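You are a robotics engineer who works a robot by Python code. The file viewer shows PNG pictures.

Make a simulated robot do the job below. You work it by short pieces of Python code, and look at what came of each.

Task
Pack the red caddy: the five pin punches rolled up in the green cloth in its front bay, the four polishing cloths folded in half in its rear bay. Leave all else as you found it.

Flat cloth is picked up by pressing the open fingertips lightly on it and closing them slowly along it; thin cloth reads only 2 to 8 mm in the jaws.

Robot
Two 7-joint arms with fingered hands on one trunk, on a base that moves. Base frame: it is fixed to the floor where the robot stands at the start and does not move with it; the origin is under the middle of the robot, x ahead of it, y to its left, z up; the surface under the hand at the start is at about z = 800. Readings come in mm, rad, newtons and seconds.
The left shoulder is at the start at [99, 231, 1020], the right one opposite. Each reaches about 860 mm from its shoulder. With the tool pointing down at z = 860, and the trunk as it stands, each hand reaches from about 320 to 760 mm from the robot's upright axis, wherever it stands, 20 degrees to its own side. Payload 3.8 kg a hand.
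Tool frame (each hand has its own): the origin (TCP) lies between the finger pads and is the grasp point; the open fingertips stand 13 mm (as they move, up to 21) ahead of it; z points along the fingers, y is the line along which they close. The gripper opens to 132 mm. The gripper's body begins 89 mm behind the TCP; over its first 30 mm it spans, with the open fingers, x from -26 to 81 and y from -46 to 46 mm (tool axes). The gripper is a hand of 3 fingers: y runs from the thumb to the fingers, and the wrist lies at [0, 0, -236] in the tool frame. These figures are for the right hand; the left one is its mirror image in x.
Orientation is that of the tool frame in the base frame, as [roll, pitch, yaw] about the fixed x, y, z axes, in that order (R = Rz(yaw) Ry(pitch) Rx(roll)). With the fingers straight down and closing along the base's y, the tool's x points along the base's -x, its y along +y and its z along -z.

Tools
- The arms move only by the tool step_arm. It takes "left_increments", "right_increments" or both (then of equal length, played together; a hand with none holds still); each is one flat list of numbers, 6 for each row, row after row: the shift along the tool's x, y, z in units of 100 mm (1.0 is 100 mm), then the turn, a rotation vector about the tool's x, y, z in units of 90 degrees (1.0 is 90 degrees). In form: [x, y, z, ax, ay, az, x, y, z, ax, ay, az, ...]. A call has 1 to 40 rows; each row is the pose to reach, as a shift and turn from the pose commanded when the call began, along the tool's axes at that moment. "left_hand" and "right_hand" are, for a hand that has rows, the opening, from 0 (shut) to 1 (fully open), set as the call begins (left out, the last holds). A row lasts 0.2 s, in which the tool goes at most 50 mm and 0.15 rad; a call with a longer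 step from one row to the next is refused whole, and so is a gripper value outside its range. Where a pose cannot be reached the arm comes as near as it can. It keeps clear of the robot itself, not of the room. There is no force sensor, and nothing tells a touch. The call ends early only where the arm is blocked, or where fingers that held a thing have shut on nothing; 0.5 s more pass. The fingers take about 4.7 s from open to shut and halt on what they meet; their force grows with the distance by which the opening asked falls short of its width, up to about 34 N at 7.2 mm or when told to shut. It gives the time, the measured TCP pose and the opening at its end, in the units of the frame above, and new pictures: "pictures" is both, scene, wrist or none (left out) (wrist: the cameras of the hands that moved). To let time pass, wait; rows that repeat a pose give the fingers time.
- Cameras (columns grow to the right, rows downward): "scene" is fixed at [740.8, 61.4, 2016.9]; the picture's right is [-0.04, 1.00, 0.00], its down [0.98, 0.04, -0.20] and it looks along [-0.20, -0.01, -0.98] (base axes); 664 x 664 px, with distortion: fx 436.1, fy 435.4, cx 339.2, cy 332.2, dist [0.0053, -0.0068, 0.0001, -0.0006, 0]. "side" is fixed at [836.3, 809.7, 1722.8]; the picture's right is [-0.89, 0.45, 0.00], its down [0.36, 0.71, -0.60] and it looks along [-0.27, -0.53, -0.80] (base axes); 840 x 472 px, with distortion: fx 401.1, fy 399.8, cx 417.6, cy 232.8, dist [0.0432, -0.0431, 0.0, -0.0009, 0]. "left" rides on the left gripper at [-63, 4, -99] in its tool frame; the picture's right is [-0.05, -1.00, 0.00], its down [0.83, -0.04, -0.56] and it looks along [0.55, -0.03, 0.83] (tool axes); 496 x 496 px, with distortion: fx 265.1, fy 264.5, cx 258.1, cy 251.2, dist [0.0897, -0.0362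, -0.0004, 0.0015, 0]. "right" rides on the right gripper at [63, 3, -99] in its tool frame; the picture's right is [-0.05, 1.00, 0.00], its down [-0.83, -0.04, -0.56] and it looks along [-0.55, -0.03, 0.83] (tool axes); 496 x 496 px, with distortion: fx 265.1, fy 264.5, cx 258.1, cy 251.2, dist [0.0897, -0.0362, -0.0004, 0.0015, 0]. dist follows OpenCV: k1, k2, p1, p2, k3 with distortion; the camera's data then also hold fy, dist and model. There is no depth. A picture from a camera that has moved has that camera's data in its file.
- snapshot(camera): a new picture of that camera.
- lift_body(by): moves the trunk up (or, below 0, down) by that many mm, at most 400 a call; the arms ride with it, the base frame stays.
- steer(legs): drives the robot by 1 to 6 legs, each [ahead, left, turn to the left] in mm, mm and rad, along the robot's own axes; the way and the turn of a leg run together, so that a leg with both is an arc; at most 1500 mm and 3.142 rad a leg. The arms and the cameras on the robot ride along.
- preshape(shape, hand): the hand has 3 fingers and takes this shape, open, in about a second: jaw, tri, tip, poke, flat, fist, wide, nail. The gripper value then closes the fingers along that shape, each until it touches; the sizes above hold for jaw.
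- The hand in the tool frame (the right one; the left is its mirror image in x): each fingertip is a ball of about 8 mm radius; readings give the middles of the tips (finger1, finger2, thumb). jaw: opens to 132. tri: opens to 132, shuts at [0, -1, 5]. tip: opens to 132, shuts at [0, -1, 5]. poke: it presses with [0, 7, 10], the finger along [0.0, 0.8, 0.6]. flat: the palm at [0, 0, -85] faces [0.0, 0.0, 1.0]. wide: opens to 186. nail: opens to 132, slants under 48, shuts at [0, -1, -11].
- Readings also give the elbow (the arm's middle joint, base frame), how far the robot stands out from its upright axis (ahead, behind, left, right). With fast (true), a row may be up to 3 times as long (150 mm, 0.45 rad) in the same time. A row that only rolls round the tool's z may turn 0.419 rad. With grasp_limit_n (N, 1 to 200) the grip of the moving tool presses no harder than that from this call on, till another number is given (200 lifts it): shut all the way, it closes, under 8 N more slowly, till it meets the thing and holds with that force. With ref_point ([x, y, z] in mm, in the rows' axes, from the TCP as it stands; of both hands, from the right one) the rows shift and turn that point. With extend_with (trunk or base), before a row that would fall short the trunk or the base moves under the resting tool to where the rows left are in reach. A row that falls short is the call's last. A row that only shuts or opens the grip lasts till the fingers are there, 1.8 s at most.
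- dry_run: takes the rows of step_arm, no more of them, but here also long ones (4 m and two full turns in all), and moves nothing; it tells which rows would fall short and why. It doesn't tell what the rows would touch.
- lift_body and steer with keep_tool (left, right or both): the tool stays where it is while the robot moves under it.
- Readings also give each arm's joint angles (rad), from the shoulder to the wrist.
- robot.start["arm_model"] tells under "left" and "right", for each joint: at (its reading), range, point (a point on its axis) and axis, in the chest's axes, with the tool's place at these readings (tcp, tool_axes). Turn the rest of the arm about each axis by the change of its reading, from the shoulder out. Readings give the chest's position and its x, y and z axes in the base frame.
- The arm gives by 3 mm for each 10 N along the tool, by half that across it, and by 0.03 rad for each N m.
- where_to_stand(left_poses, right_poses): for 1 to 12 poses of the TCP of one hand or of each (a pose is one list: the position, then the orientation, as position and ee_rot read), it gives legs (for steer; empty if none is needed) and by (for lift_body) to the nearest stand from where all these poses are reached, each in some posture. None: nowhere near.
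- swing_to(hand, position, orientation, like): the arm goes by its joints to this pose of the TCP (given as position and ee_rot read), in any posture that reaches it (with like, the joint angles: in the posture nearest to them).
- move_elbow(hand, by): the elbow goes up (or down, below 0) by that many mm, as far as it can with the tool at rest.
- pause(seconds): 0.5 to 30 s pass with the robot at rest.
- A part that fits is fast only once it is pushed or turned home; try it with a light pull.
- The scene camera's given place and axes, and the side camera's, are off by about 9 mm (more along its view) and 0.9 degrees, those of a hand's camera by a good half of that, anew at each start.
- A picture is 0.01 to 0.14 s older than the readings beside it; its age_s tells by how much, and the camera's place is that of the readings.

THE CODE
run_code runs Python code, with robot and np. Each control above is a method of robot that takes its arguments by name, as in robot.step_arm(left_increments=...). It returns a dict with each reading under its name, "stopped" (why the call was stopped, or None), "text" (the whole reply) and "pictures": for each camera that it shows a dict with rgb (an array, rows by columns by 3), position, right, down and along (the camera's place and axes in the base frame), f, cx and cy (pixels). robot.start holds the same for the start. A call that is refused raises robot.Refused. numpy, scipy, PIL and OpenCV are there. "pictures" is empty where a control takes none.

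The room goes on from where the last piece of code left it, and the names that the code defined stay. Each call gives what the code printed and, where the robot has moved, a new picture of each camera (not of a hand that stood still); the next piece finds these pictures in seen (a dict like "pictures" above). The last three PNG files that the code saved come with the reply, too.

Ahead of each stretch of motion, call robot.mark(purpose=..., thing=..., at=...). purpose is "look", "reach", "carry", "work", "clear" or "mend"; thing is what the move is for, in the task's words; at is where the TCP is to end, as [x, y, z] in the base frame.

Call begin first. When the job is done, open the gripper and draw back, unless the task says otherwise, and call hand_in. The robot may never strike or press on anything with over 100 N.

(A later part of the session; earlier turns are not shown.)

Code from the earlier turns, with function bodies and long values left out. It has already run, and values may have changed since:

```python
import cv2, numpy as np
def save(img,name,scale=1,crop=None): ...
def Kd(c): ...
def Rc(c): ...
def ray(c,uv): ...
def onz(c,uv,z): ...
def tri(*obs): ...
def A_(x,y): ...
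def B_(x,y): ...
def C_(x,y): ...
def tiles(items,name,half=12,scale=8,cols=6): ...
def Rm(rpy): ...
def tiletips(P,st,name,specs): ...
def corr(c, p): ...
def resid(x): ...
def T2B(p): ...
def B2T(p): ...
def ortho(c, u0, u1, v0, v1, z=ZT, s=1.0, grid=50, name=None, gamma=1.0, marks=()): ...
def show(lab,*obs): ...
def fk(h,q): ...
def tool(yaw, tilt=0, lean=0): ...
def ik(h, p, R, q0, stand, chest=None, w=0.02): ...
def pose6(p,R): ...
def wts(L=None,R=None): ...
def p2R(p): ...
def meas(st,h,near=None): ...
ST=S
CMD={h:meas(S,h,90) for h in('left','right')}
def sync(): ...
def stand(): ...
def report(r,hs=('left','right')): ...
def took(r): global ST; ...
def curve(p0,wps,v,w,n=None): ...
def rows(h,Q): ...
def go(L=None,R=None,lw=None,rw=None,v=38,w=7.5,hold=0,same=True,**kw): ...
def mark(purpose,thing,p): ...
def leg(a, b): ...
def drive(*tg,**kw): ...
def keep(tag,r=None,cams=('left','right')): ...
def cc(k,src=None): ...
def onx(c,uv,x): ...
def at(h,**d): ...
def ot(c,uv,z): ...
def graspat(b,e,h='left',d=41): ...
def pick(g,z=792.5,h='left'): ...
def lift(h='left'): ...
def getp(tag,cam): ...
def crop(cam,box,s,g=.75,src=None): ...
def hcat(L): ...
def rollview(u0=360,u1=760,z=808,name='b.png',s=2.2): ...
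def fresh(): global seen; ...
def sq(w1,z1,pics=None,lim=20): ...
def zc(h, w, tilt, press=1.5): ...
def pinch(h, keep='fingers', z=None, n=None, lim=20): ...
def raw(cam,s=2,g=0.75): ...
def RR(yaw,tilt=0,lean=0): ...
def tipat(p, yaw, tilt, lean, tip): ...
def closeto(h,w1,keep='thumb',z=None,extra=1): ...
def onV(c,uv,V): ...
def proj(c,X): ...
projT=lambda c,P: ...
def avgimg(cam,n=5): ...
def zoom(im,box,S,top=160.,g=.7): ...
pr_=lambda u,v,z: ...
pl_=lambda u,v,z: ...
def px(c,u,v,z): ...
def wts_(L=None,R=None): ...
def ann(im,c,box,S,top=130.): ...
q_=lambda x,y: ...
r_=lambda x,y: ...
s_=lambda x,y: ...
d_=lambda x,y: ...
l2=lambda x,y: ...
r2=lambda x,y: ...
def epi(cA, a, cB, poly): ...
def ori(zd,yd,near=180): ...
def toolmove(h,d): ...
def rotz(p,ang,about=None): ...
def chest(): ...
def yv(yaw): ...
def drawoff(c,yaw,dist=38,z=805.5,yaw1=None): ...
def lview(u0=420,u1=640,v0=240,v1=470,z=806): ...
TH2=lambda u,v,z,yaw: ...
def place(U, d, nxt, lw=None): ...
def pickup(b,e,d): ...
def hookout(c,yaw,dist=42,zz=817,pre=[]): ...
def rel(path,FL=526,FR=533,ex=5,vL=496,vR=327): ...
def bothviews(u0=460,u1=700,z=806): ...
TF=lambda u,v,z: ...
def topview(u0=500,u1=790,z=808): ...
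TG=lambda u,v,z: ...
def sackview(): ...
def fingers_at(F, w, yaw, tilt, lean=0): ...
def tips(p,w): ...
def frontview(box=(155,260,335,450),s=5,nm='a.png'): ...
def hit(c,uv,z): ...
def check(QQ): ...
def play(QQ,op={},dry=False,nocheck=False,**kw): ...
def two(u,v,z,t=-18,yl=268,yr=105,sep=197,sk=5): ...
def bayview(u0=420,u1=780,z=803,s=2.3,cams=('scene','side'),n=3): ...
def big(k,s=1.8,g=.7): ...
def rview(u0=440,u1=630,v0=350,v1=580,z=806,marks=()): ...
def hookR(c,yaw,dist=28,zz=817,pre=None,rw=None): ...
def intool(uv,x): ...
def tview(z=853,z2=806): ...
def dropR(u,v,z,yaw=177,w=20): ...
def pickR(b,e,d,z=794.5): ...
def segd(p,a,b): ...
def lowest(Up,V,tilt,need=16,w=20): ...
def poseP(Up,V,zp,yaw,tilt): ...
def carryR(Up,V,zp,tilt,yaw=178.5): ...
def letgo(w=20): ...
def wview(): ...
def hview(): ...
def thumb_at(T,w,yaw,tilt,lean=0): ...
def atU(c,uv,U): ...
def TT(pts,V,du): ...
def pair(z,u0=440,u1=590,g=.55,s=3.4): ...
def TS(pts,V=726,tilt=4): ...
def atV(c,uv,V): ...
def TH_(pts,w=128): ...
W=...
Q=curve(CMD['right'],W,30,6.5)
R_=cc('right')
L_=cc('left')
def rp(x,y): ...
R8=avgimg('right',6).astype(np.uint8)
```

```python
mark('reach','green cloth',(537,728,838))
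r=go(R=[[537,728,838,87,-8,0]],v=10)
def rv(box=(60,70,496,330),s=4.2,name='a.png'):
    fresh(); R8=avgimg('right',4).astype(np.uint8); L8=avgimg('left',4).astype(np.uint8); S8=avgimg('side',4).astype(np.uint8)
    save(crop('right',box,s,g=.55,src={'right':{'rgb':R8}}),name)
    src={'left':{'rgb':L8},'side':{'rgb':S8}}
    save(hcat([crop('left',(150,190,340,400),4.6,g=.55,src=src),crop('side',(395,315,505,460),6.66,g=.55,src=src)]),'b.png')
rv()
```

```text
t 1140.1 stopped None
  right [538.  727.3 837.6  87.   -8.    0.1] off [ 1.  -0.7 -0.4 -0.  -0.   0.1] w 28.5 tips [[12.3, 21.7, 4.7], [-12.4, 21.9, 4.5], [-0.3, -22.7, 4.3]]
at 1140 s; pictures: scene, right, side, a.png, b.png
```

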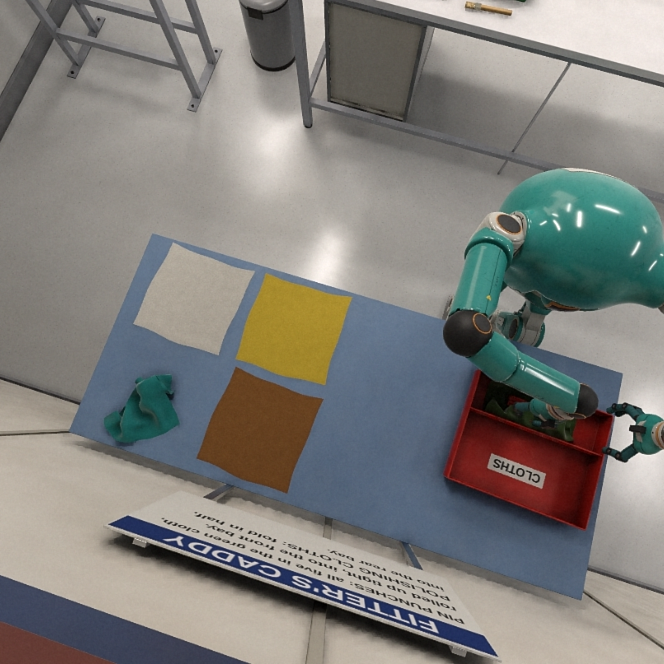

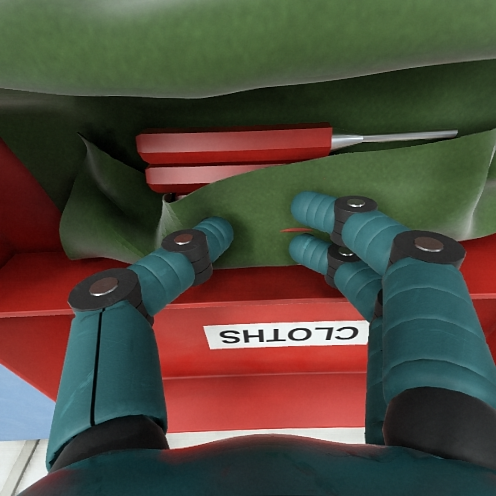

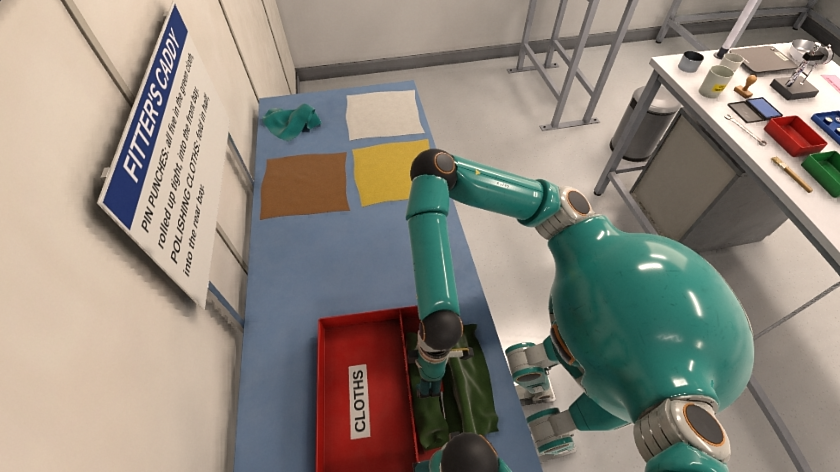

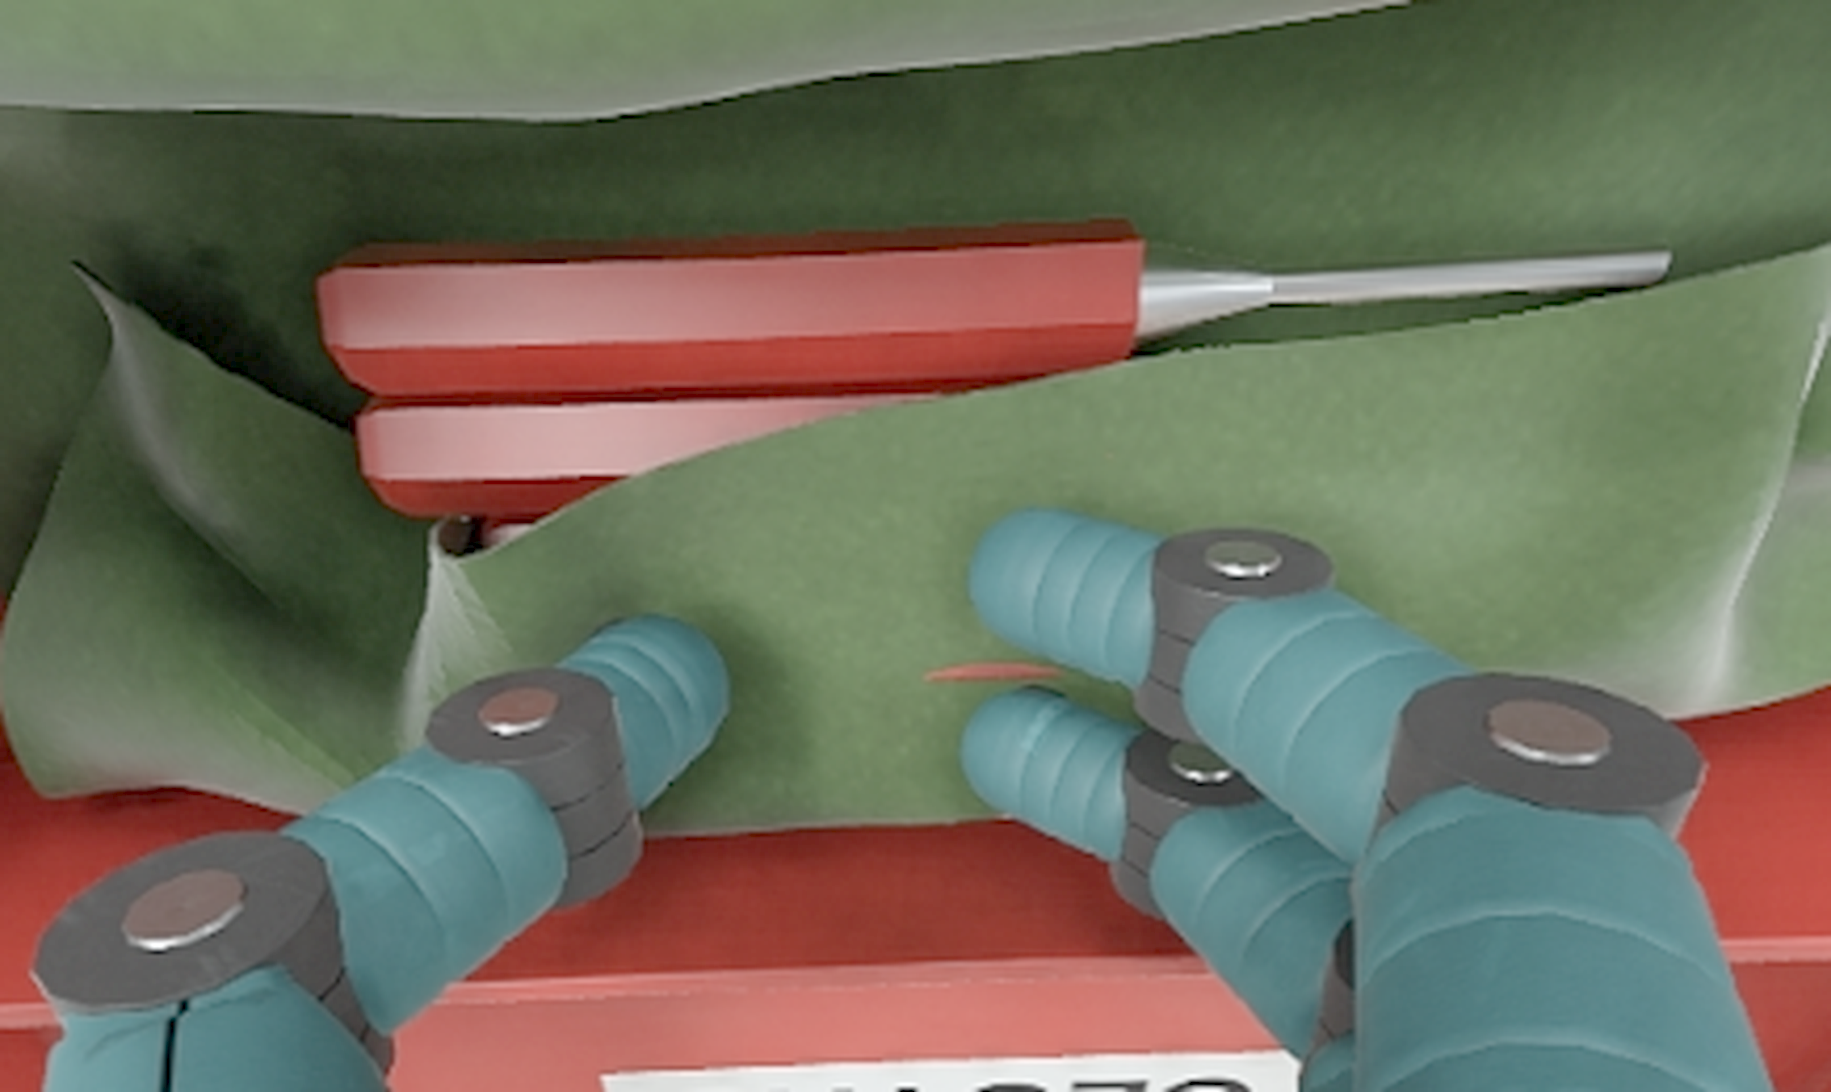

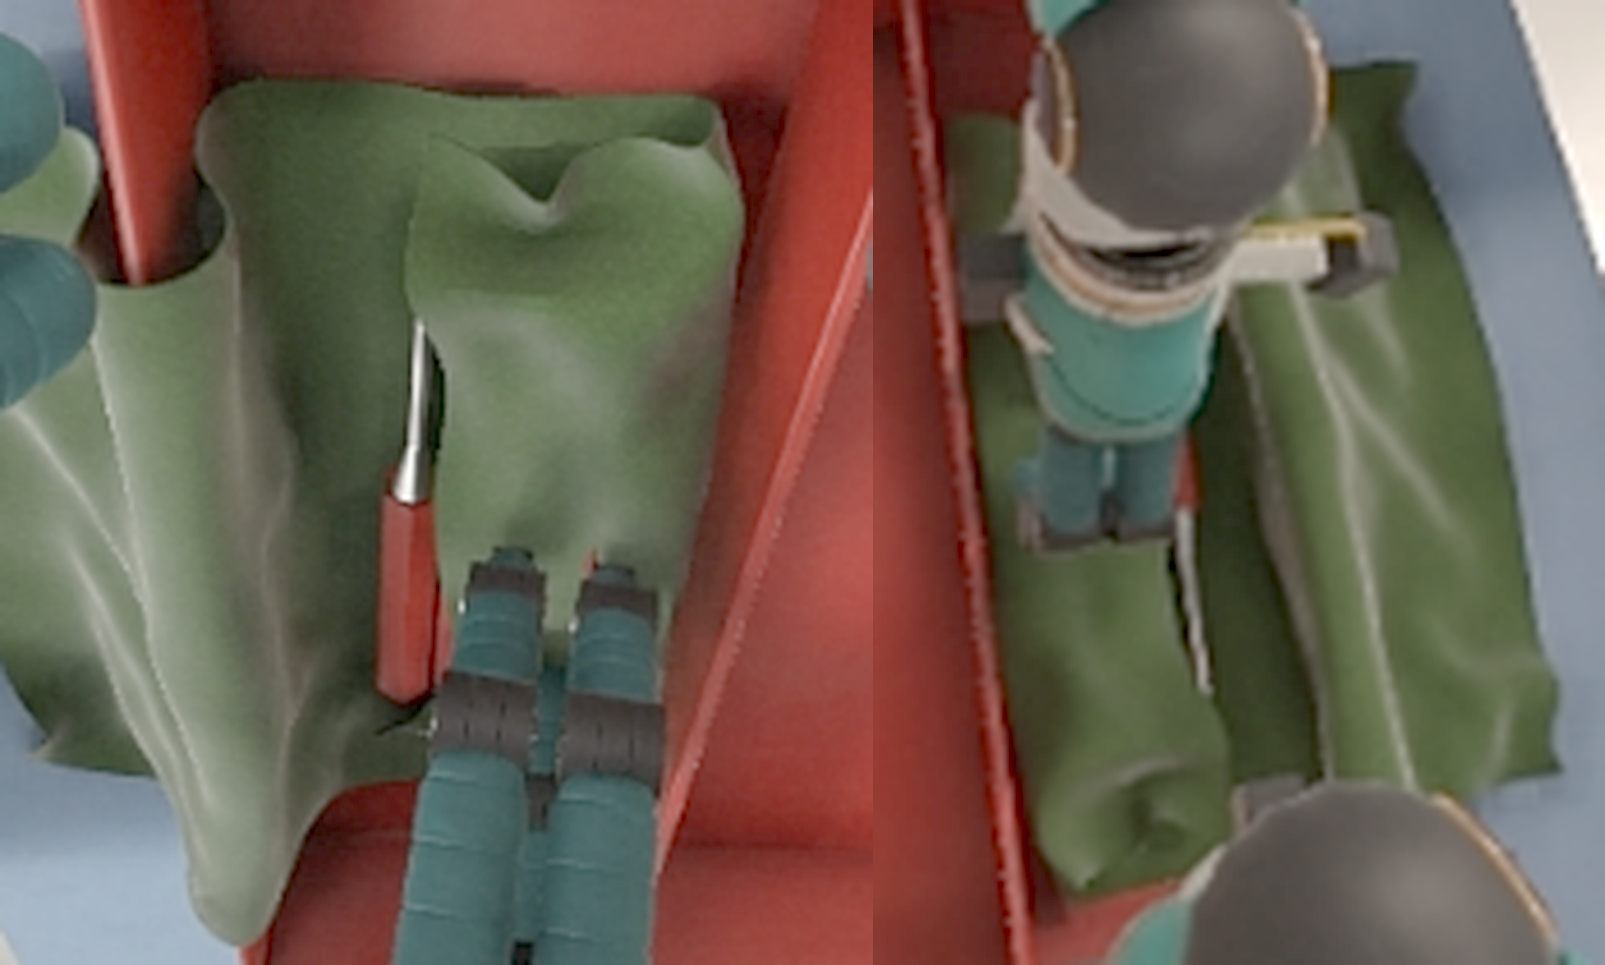

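```python
R_=cc('right'); L_=cc('left')
pr=np.array([60+1010/4.2,70+671/4.2]); pl=np.array([150+594/4.6,190+562/4.6])
X,res=tri((L_,pl),(R_,pr)); print(np.round(B2T(X),1),res)
for z in (820,824,828): print(z,ot(R_,pr,z),ot(L_,pl,z))
print('3rd',ot(R_,(60+500/4.2,70+535/4.2),816))
print('5th',ot(R_,(60+340/4.2,70+305/4.2),816),ot(R_,(60+1140/4.2,70+280/4.2),816),'4th',ot(R_,(60+380/4.2,70+442/4.2),816))
m=meas(ST,'right'); R=RR(*m[3:])
for t in ST['right_fingertips']: print(np.round(m[:3]+R@np.array(t),1))
```

```text
[542.2 748.5 826. ] [2.4 2.4]
820 [549.8 748.7 820. ] [540.9 742.8 820. ]
824 [546.6 748.2 824. ] [540.4 748.4 824. ]
828 [543.5 747.6 828. ] [539.8 754.  828. ]
3rd [525.9 689.  816. ]
5th [498.9 681.2 816. ] [504.8 761.7 816. ] 4th [513.3 679.6 816. ]
[527.6 749.6 831.4]
[552.  748.5 835.1]
[537.7 704.6 833.2]
at 1140 s; pictures: none, as the robot has not moved
```

```python
mark('work','green cloth',(539,741,835))
r=play({'right':np.array([at('right',z=840.5,du=1.0)])},quiet=True)
Q=pinch('right','fingers',z=834.5,n=6)
r=play({'right':Q},{'right':0},grasp_limit_n=18)
rv()
```

```text
t 1142.5 stopped None
  right [539.4 741.6 834.7  87.1  -8.    0.1] off [ 0.6 -0.6  0.2  0.1 -0.   0.1] w 0.0 tips [[11.8, 5.3, 6.2], [-11.2, 5.1, 6.0], [-0.5, -5.8, 4.9]]
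at 1143 s; pictures: scene, right, side, a.png, b.png
```

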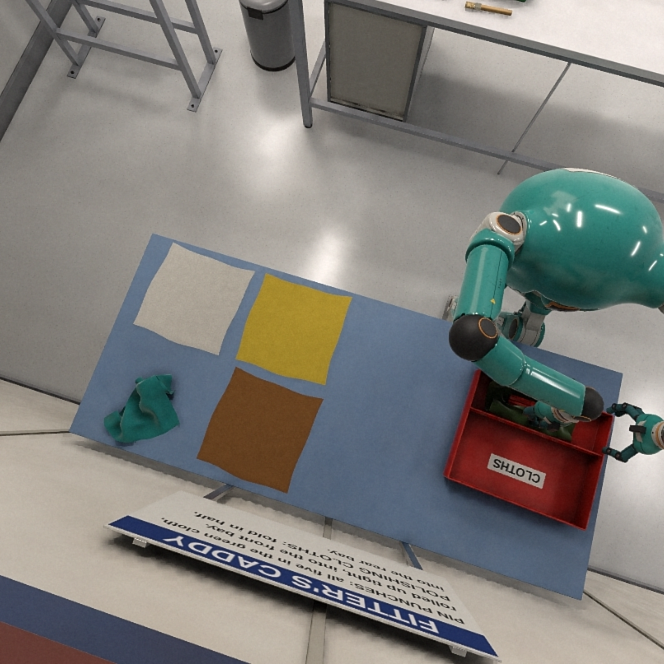

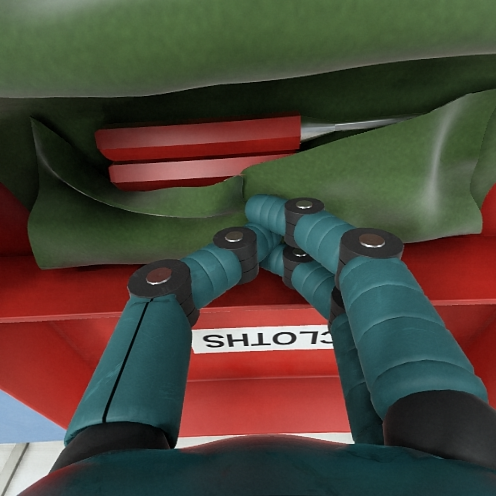

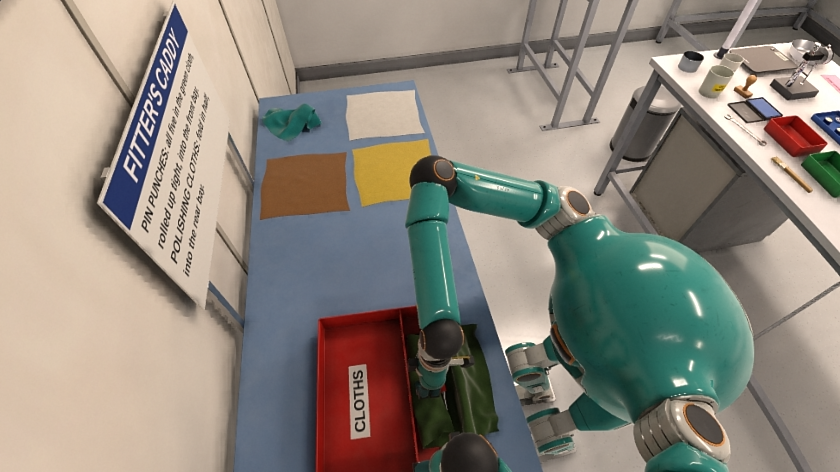

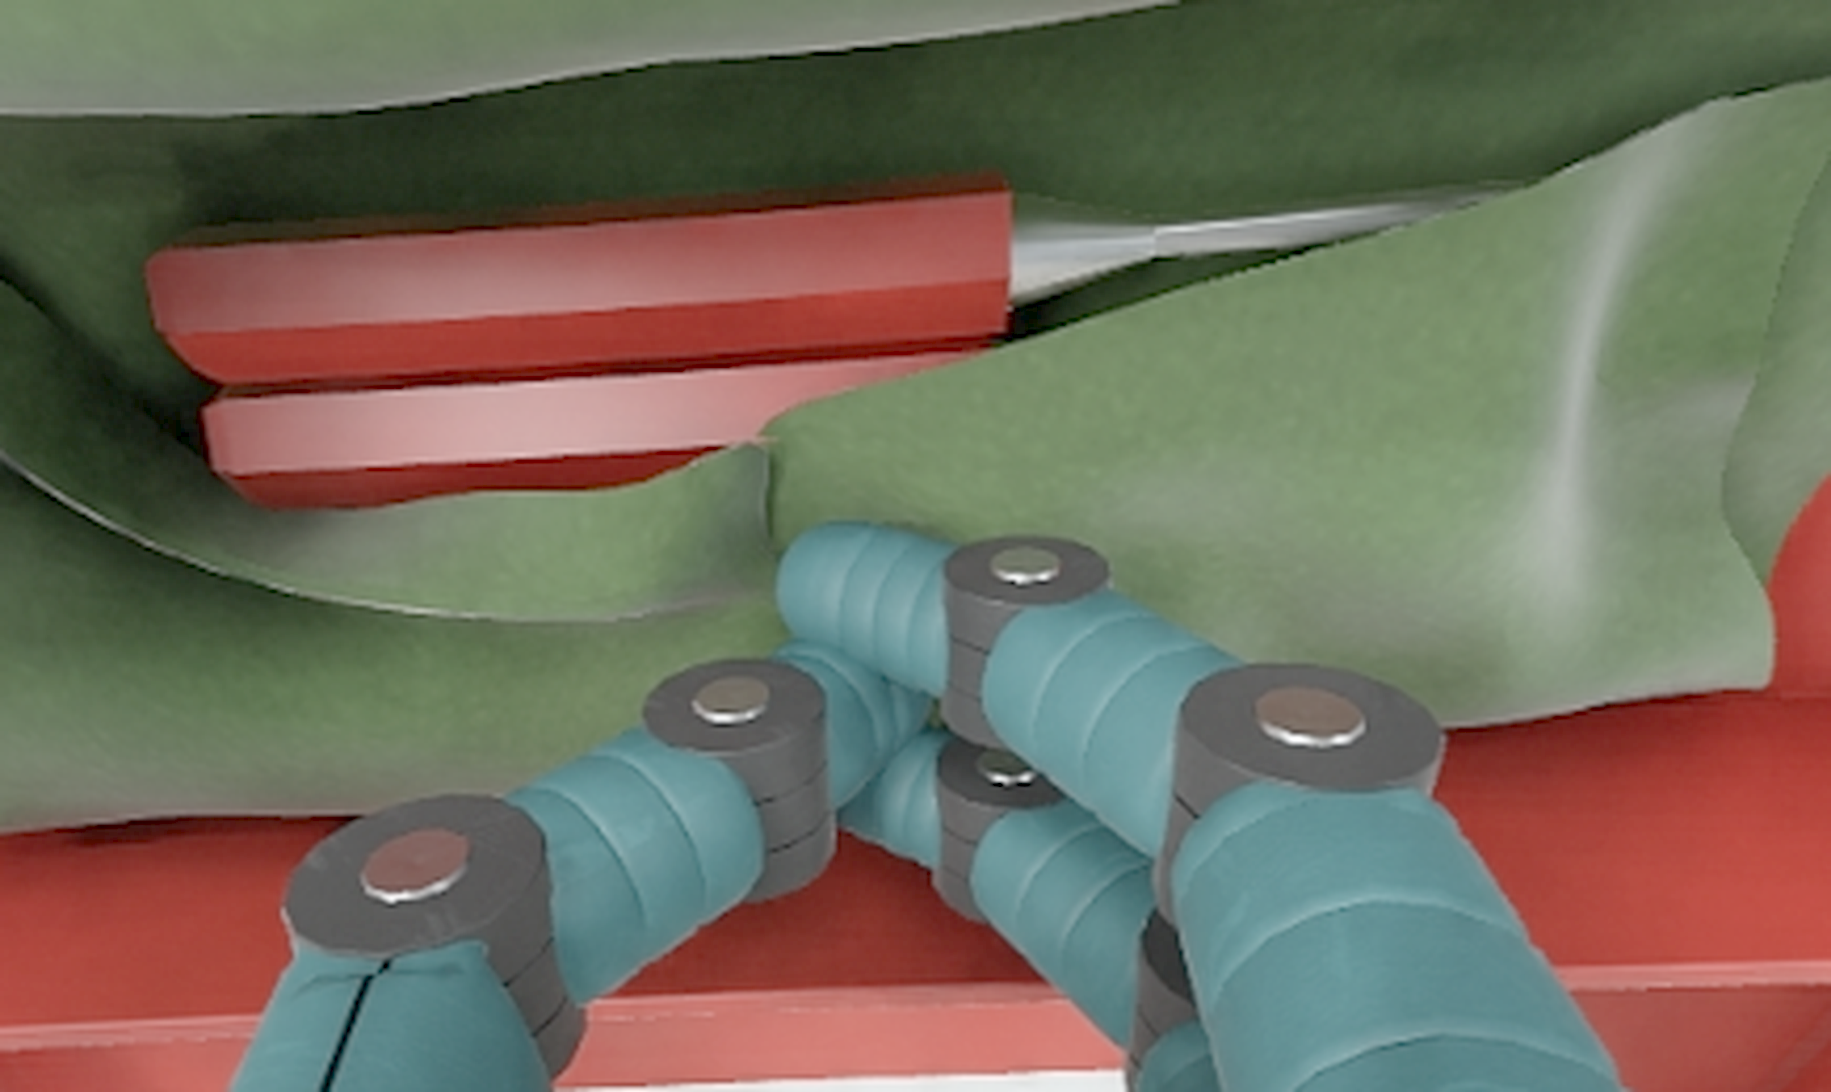

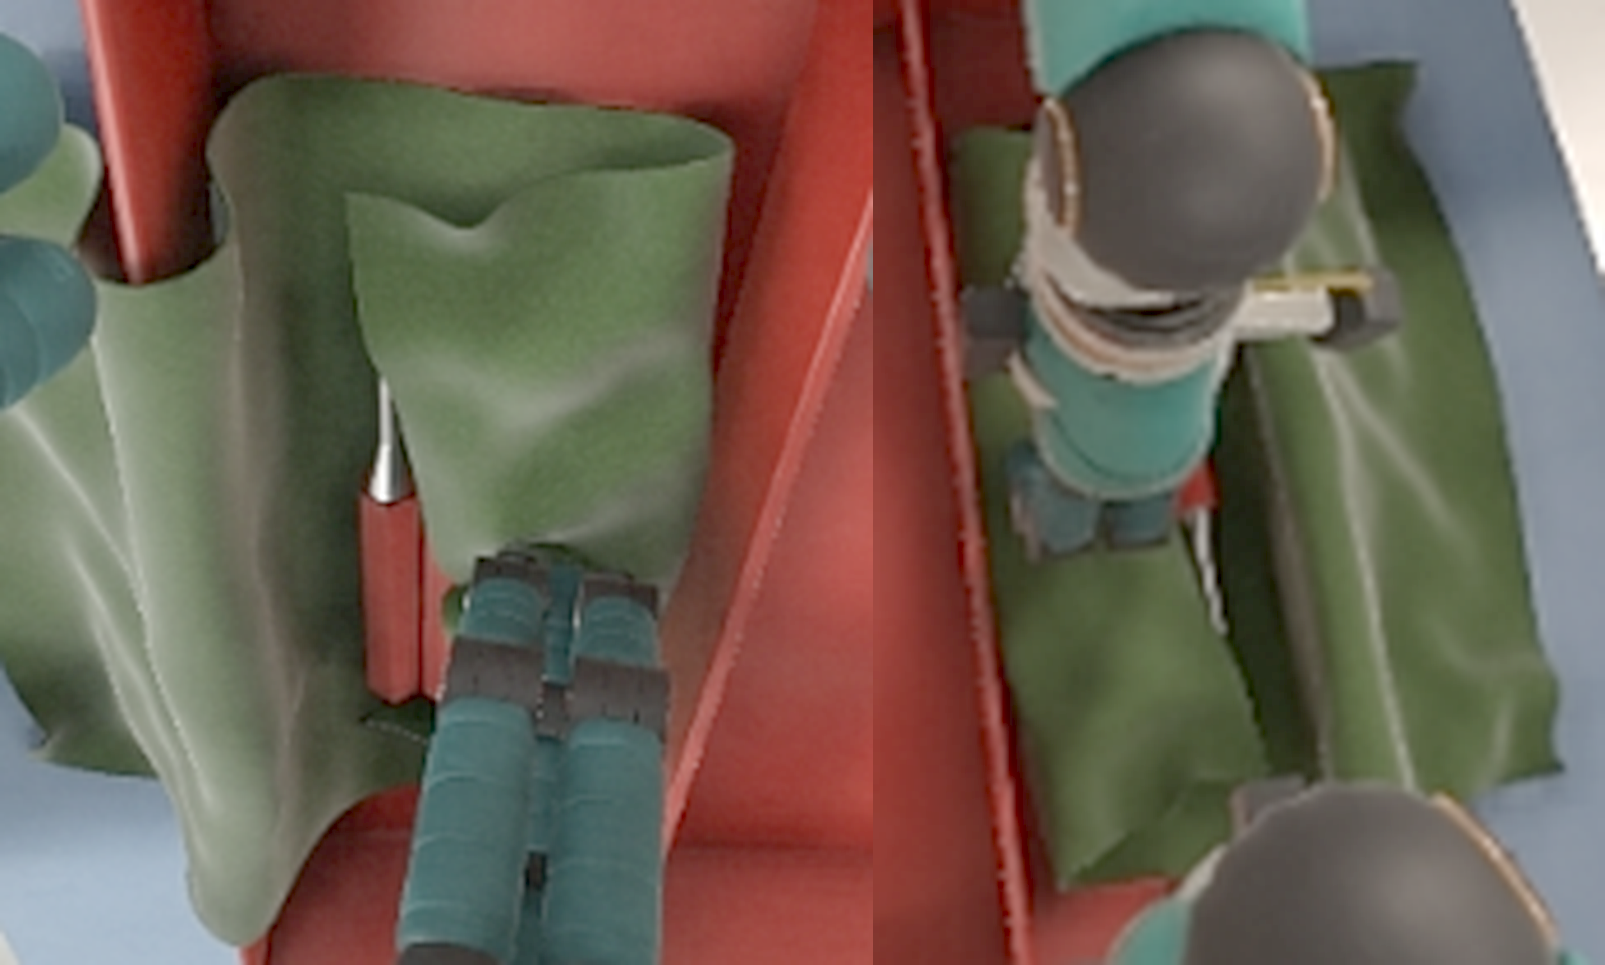

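```python
mark('work','green cloth',(534,742,846))
r=go(R=[at('right',z=846,du=-4)],v=6)
rv()
```

```text
t 1144.5 stopped None
  right [535.6 741.7 845.7  87.   -8.    0.1] off [ 0.8 -0.6 -0.3 -0.  -0.   0.1] w 0.0 tips [[11.5, 2.4, 4.9], [-12.4, 1.3, 4.6], [0.1, -1.8, 2.5]]
at 1145 s; pictures: scene, right, side, a.png, b.png
```

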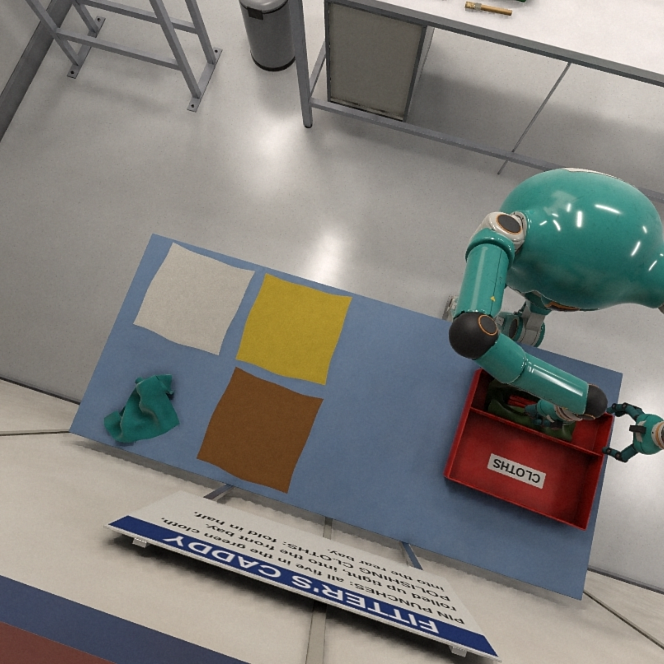

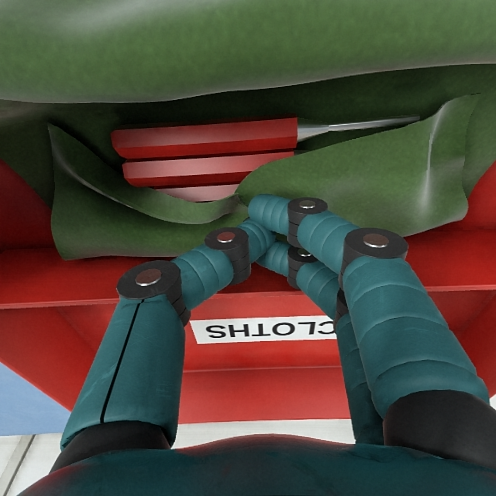

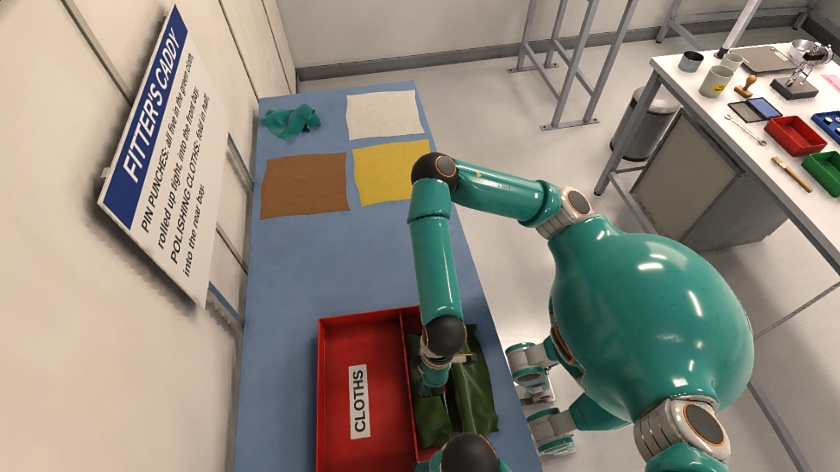

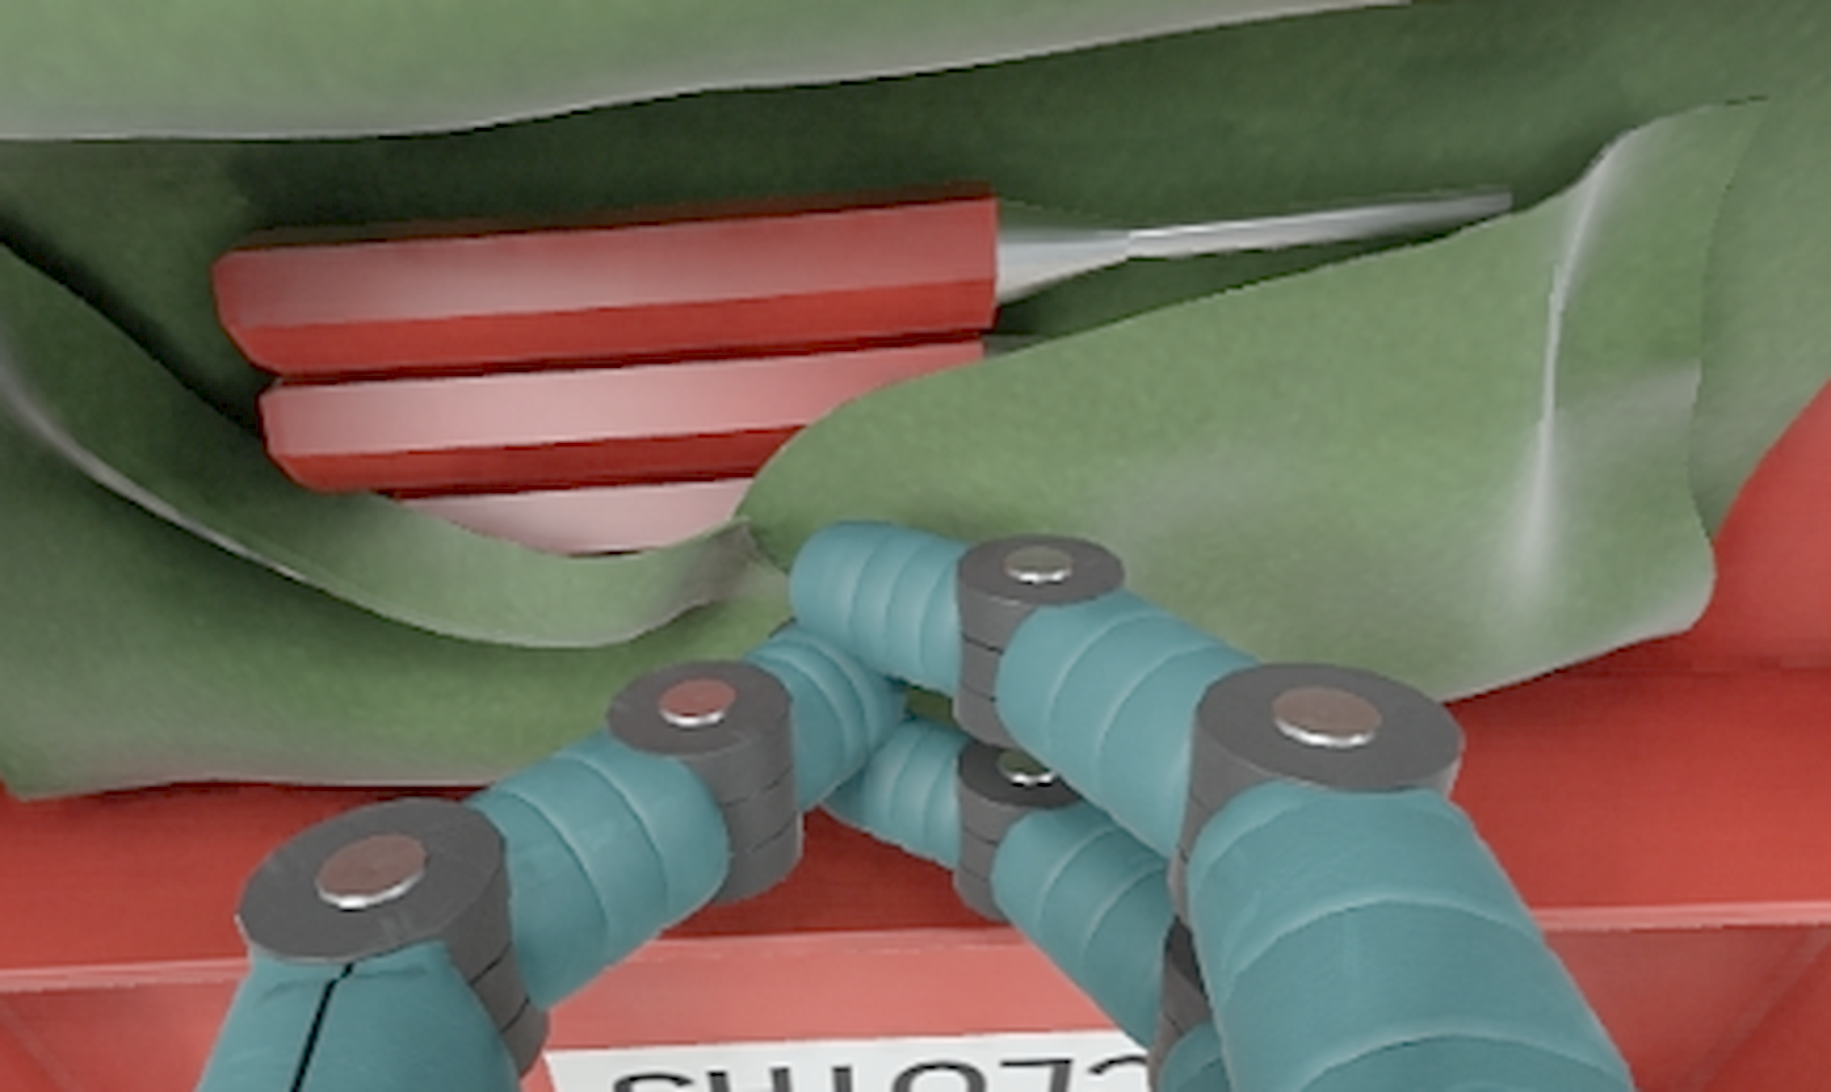

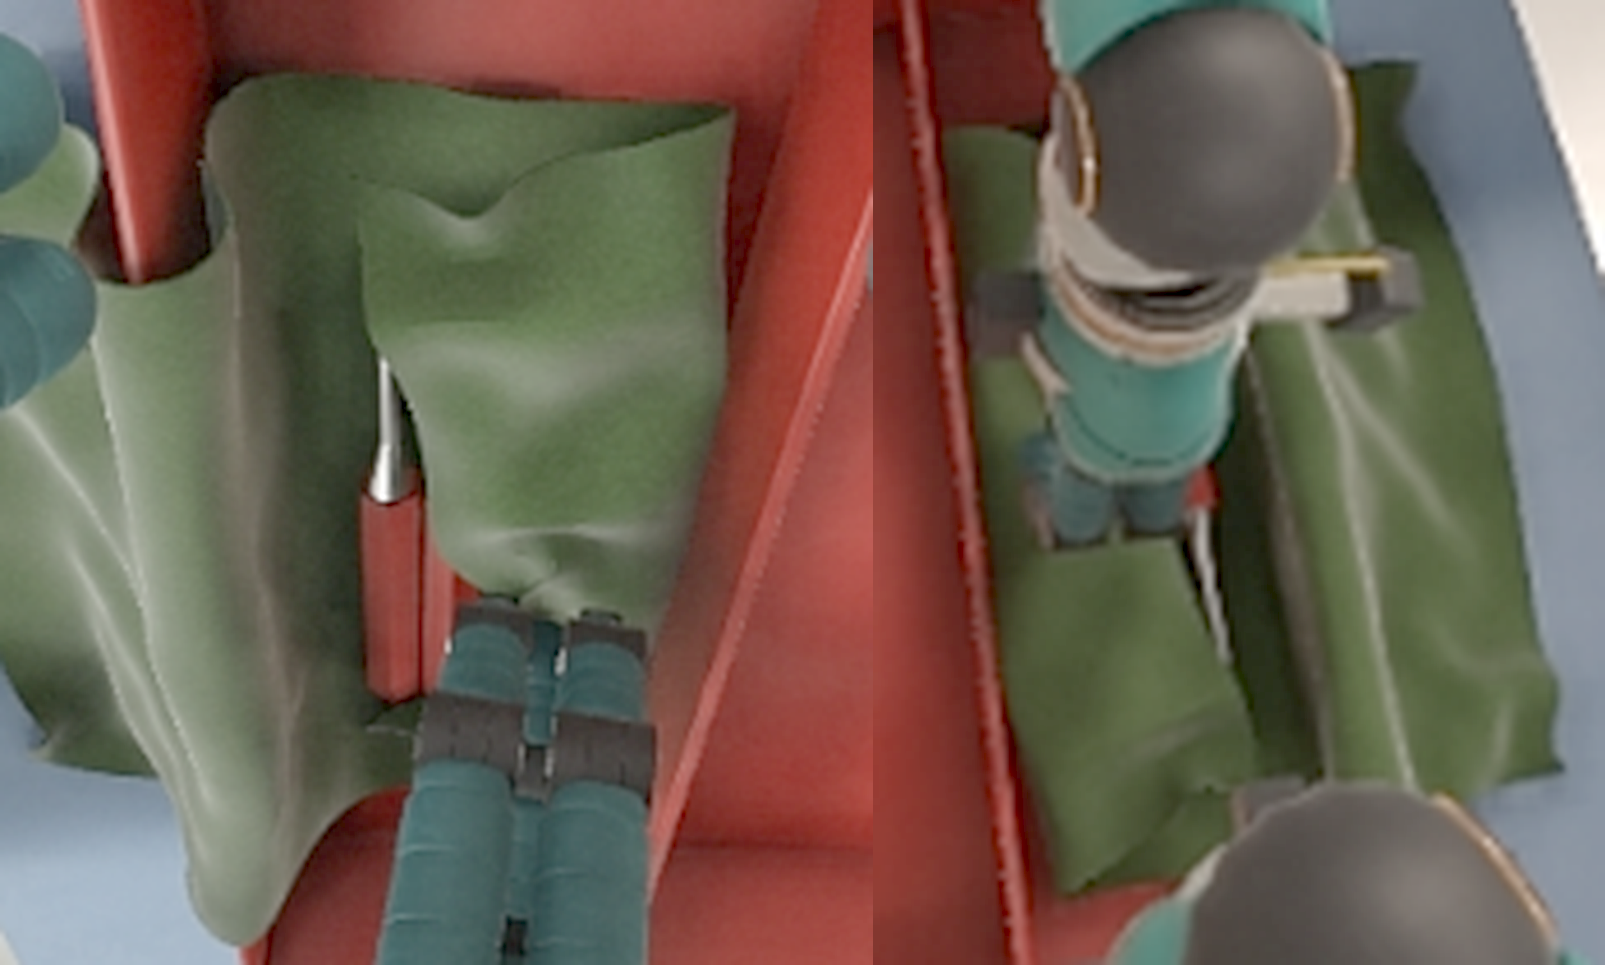

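```python
mark('work','green cloth',(517,740,850))
r=go(R=[[517,740,850,87,-4,0]],v=7)
rv()
```

```text
t 1146.5 stopped None
  right [517.8 739.4 849.6  87.1  -4.1   0.1] off [ 0.8 -0.6 -0.4  0.1 -0.1  0.1] w 0.0 tips [[12.3, 2.7, 3.1], [-11.8, 2.6, 3.5], [0.0, -1.6, 0.5]]
at 1146 s; pictures: scene, right, side, a.png, b.png
```

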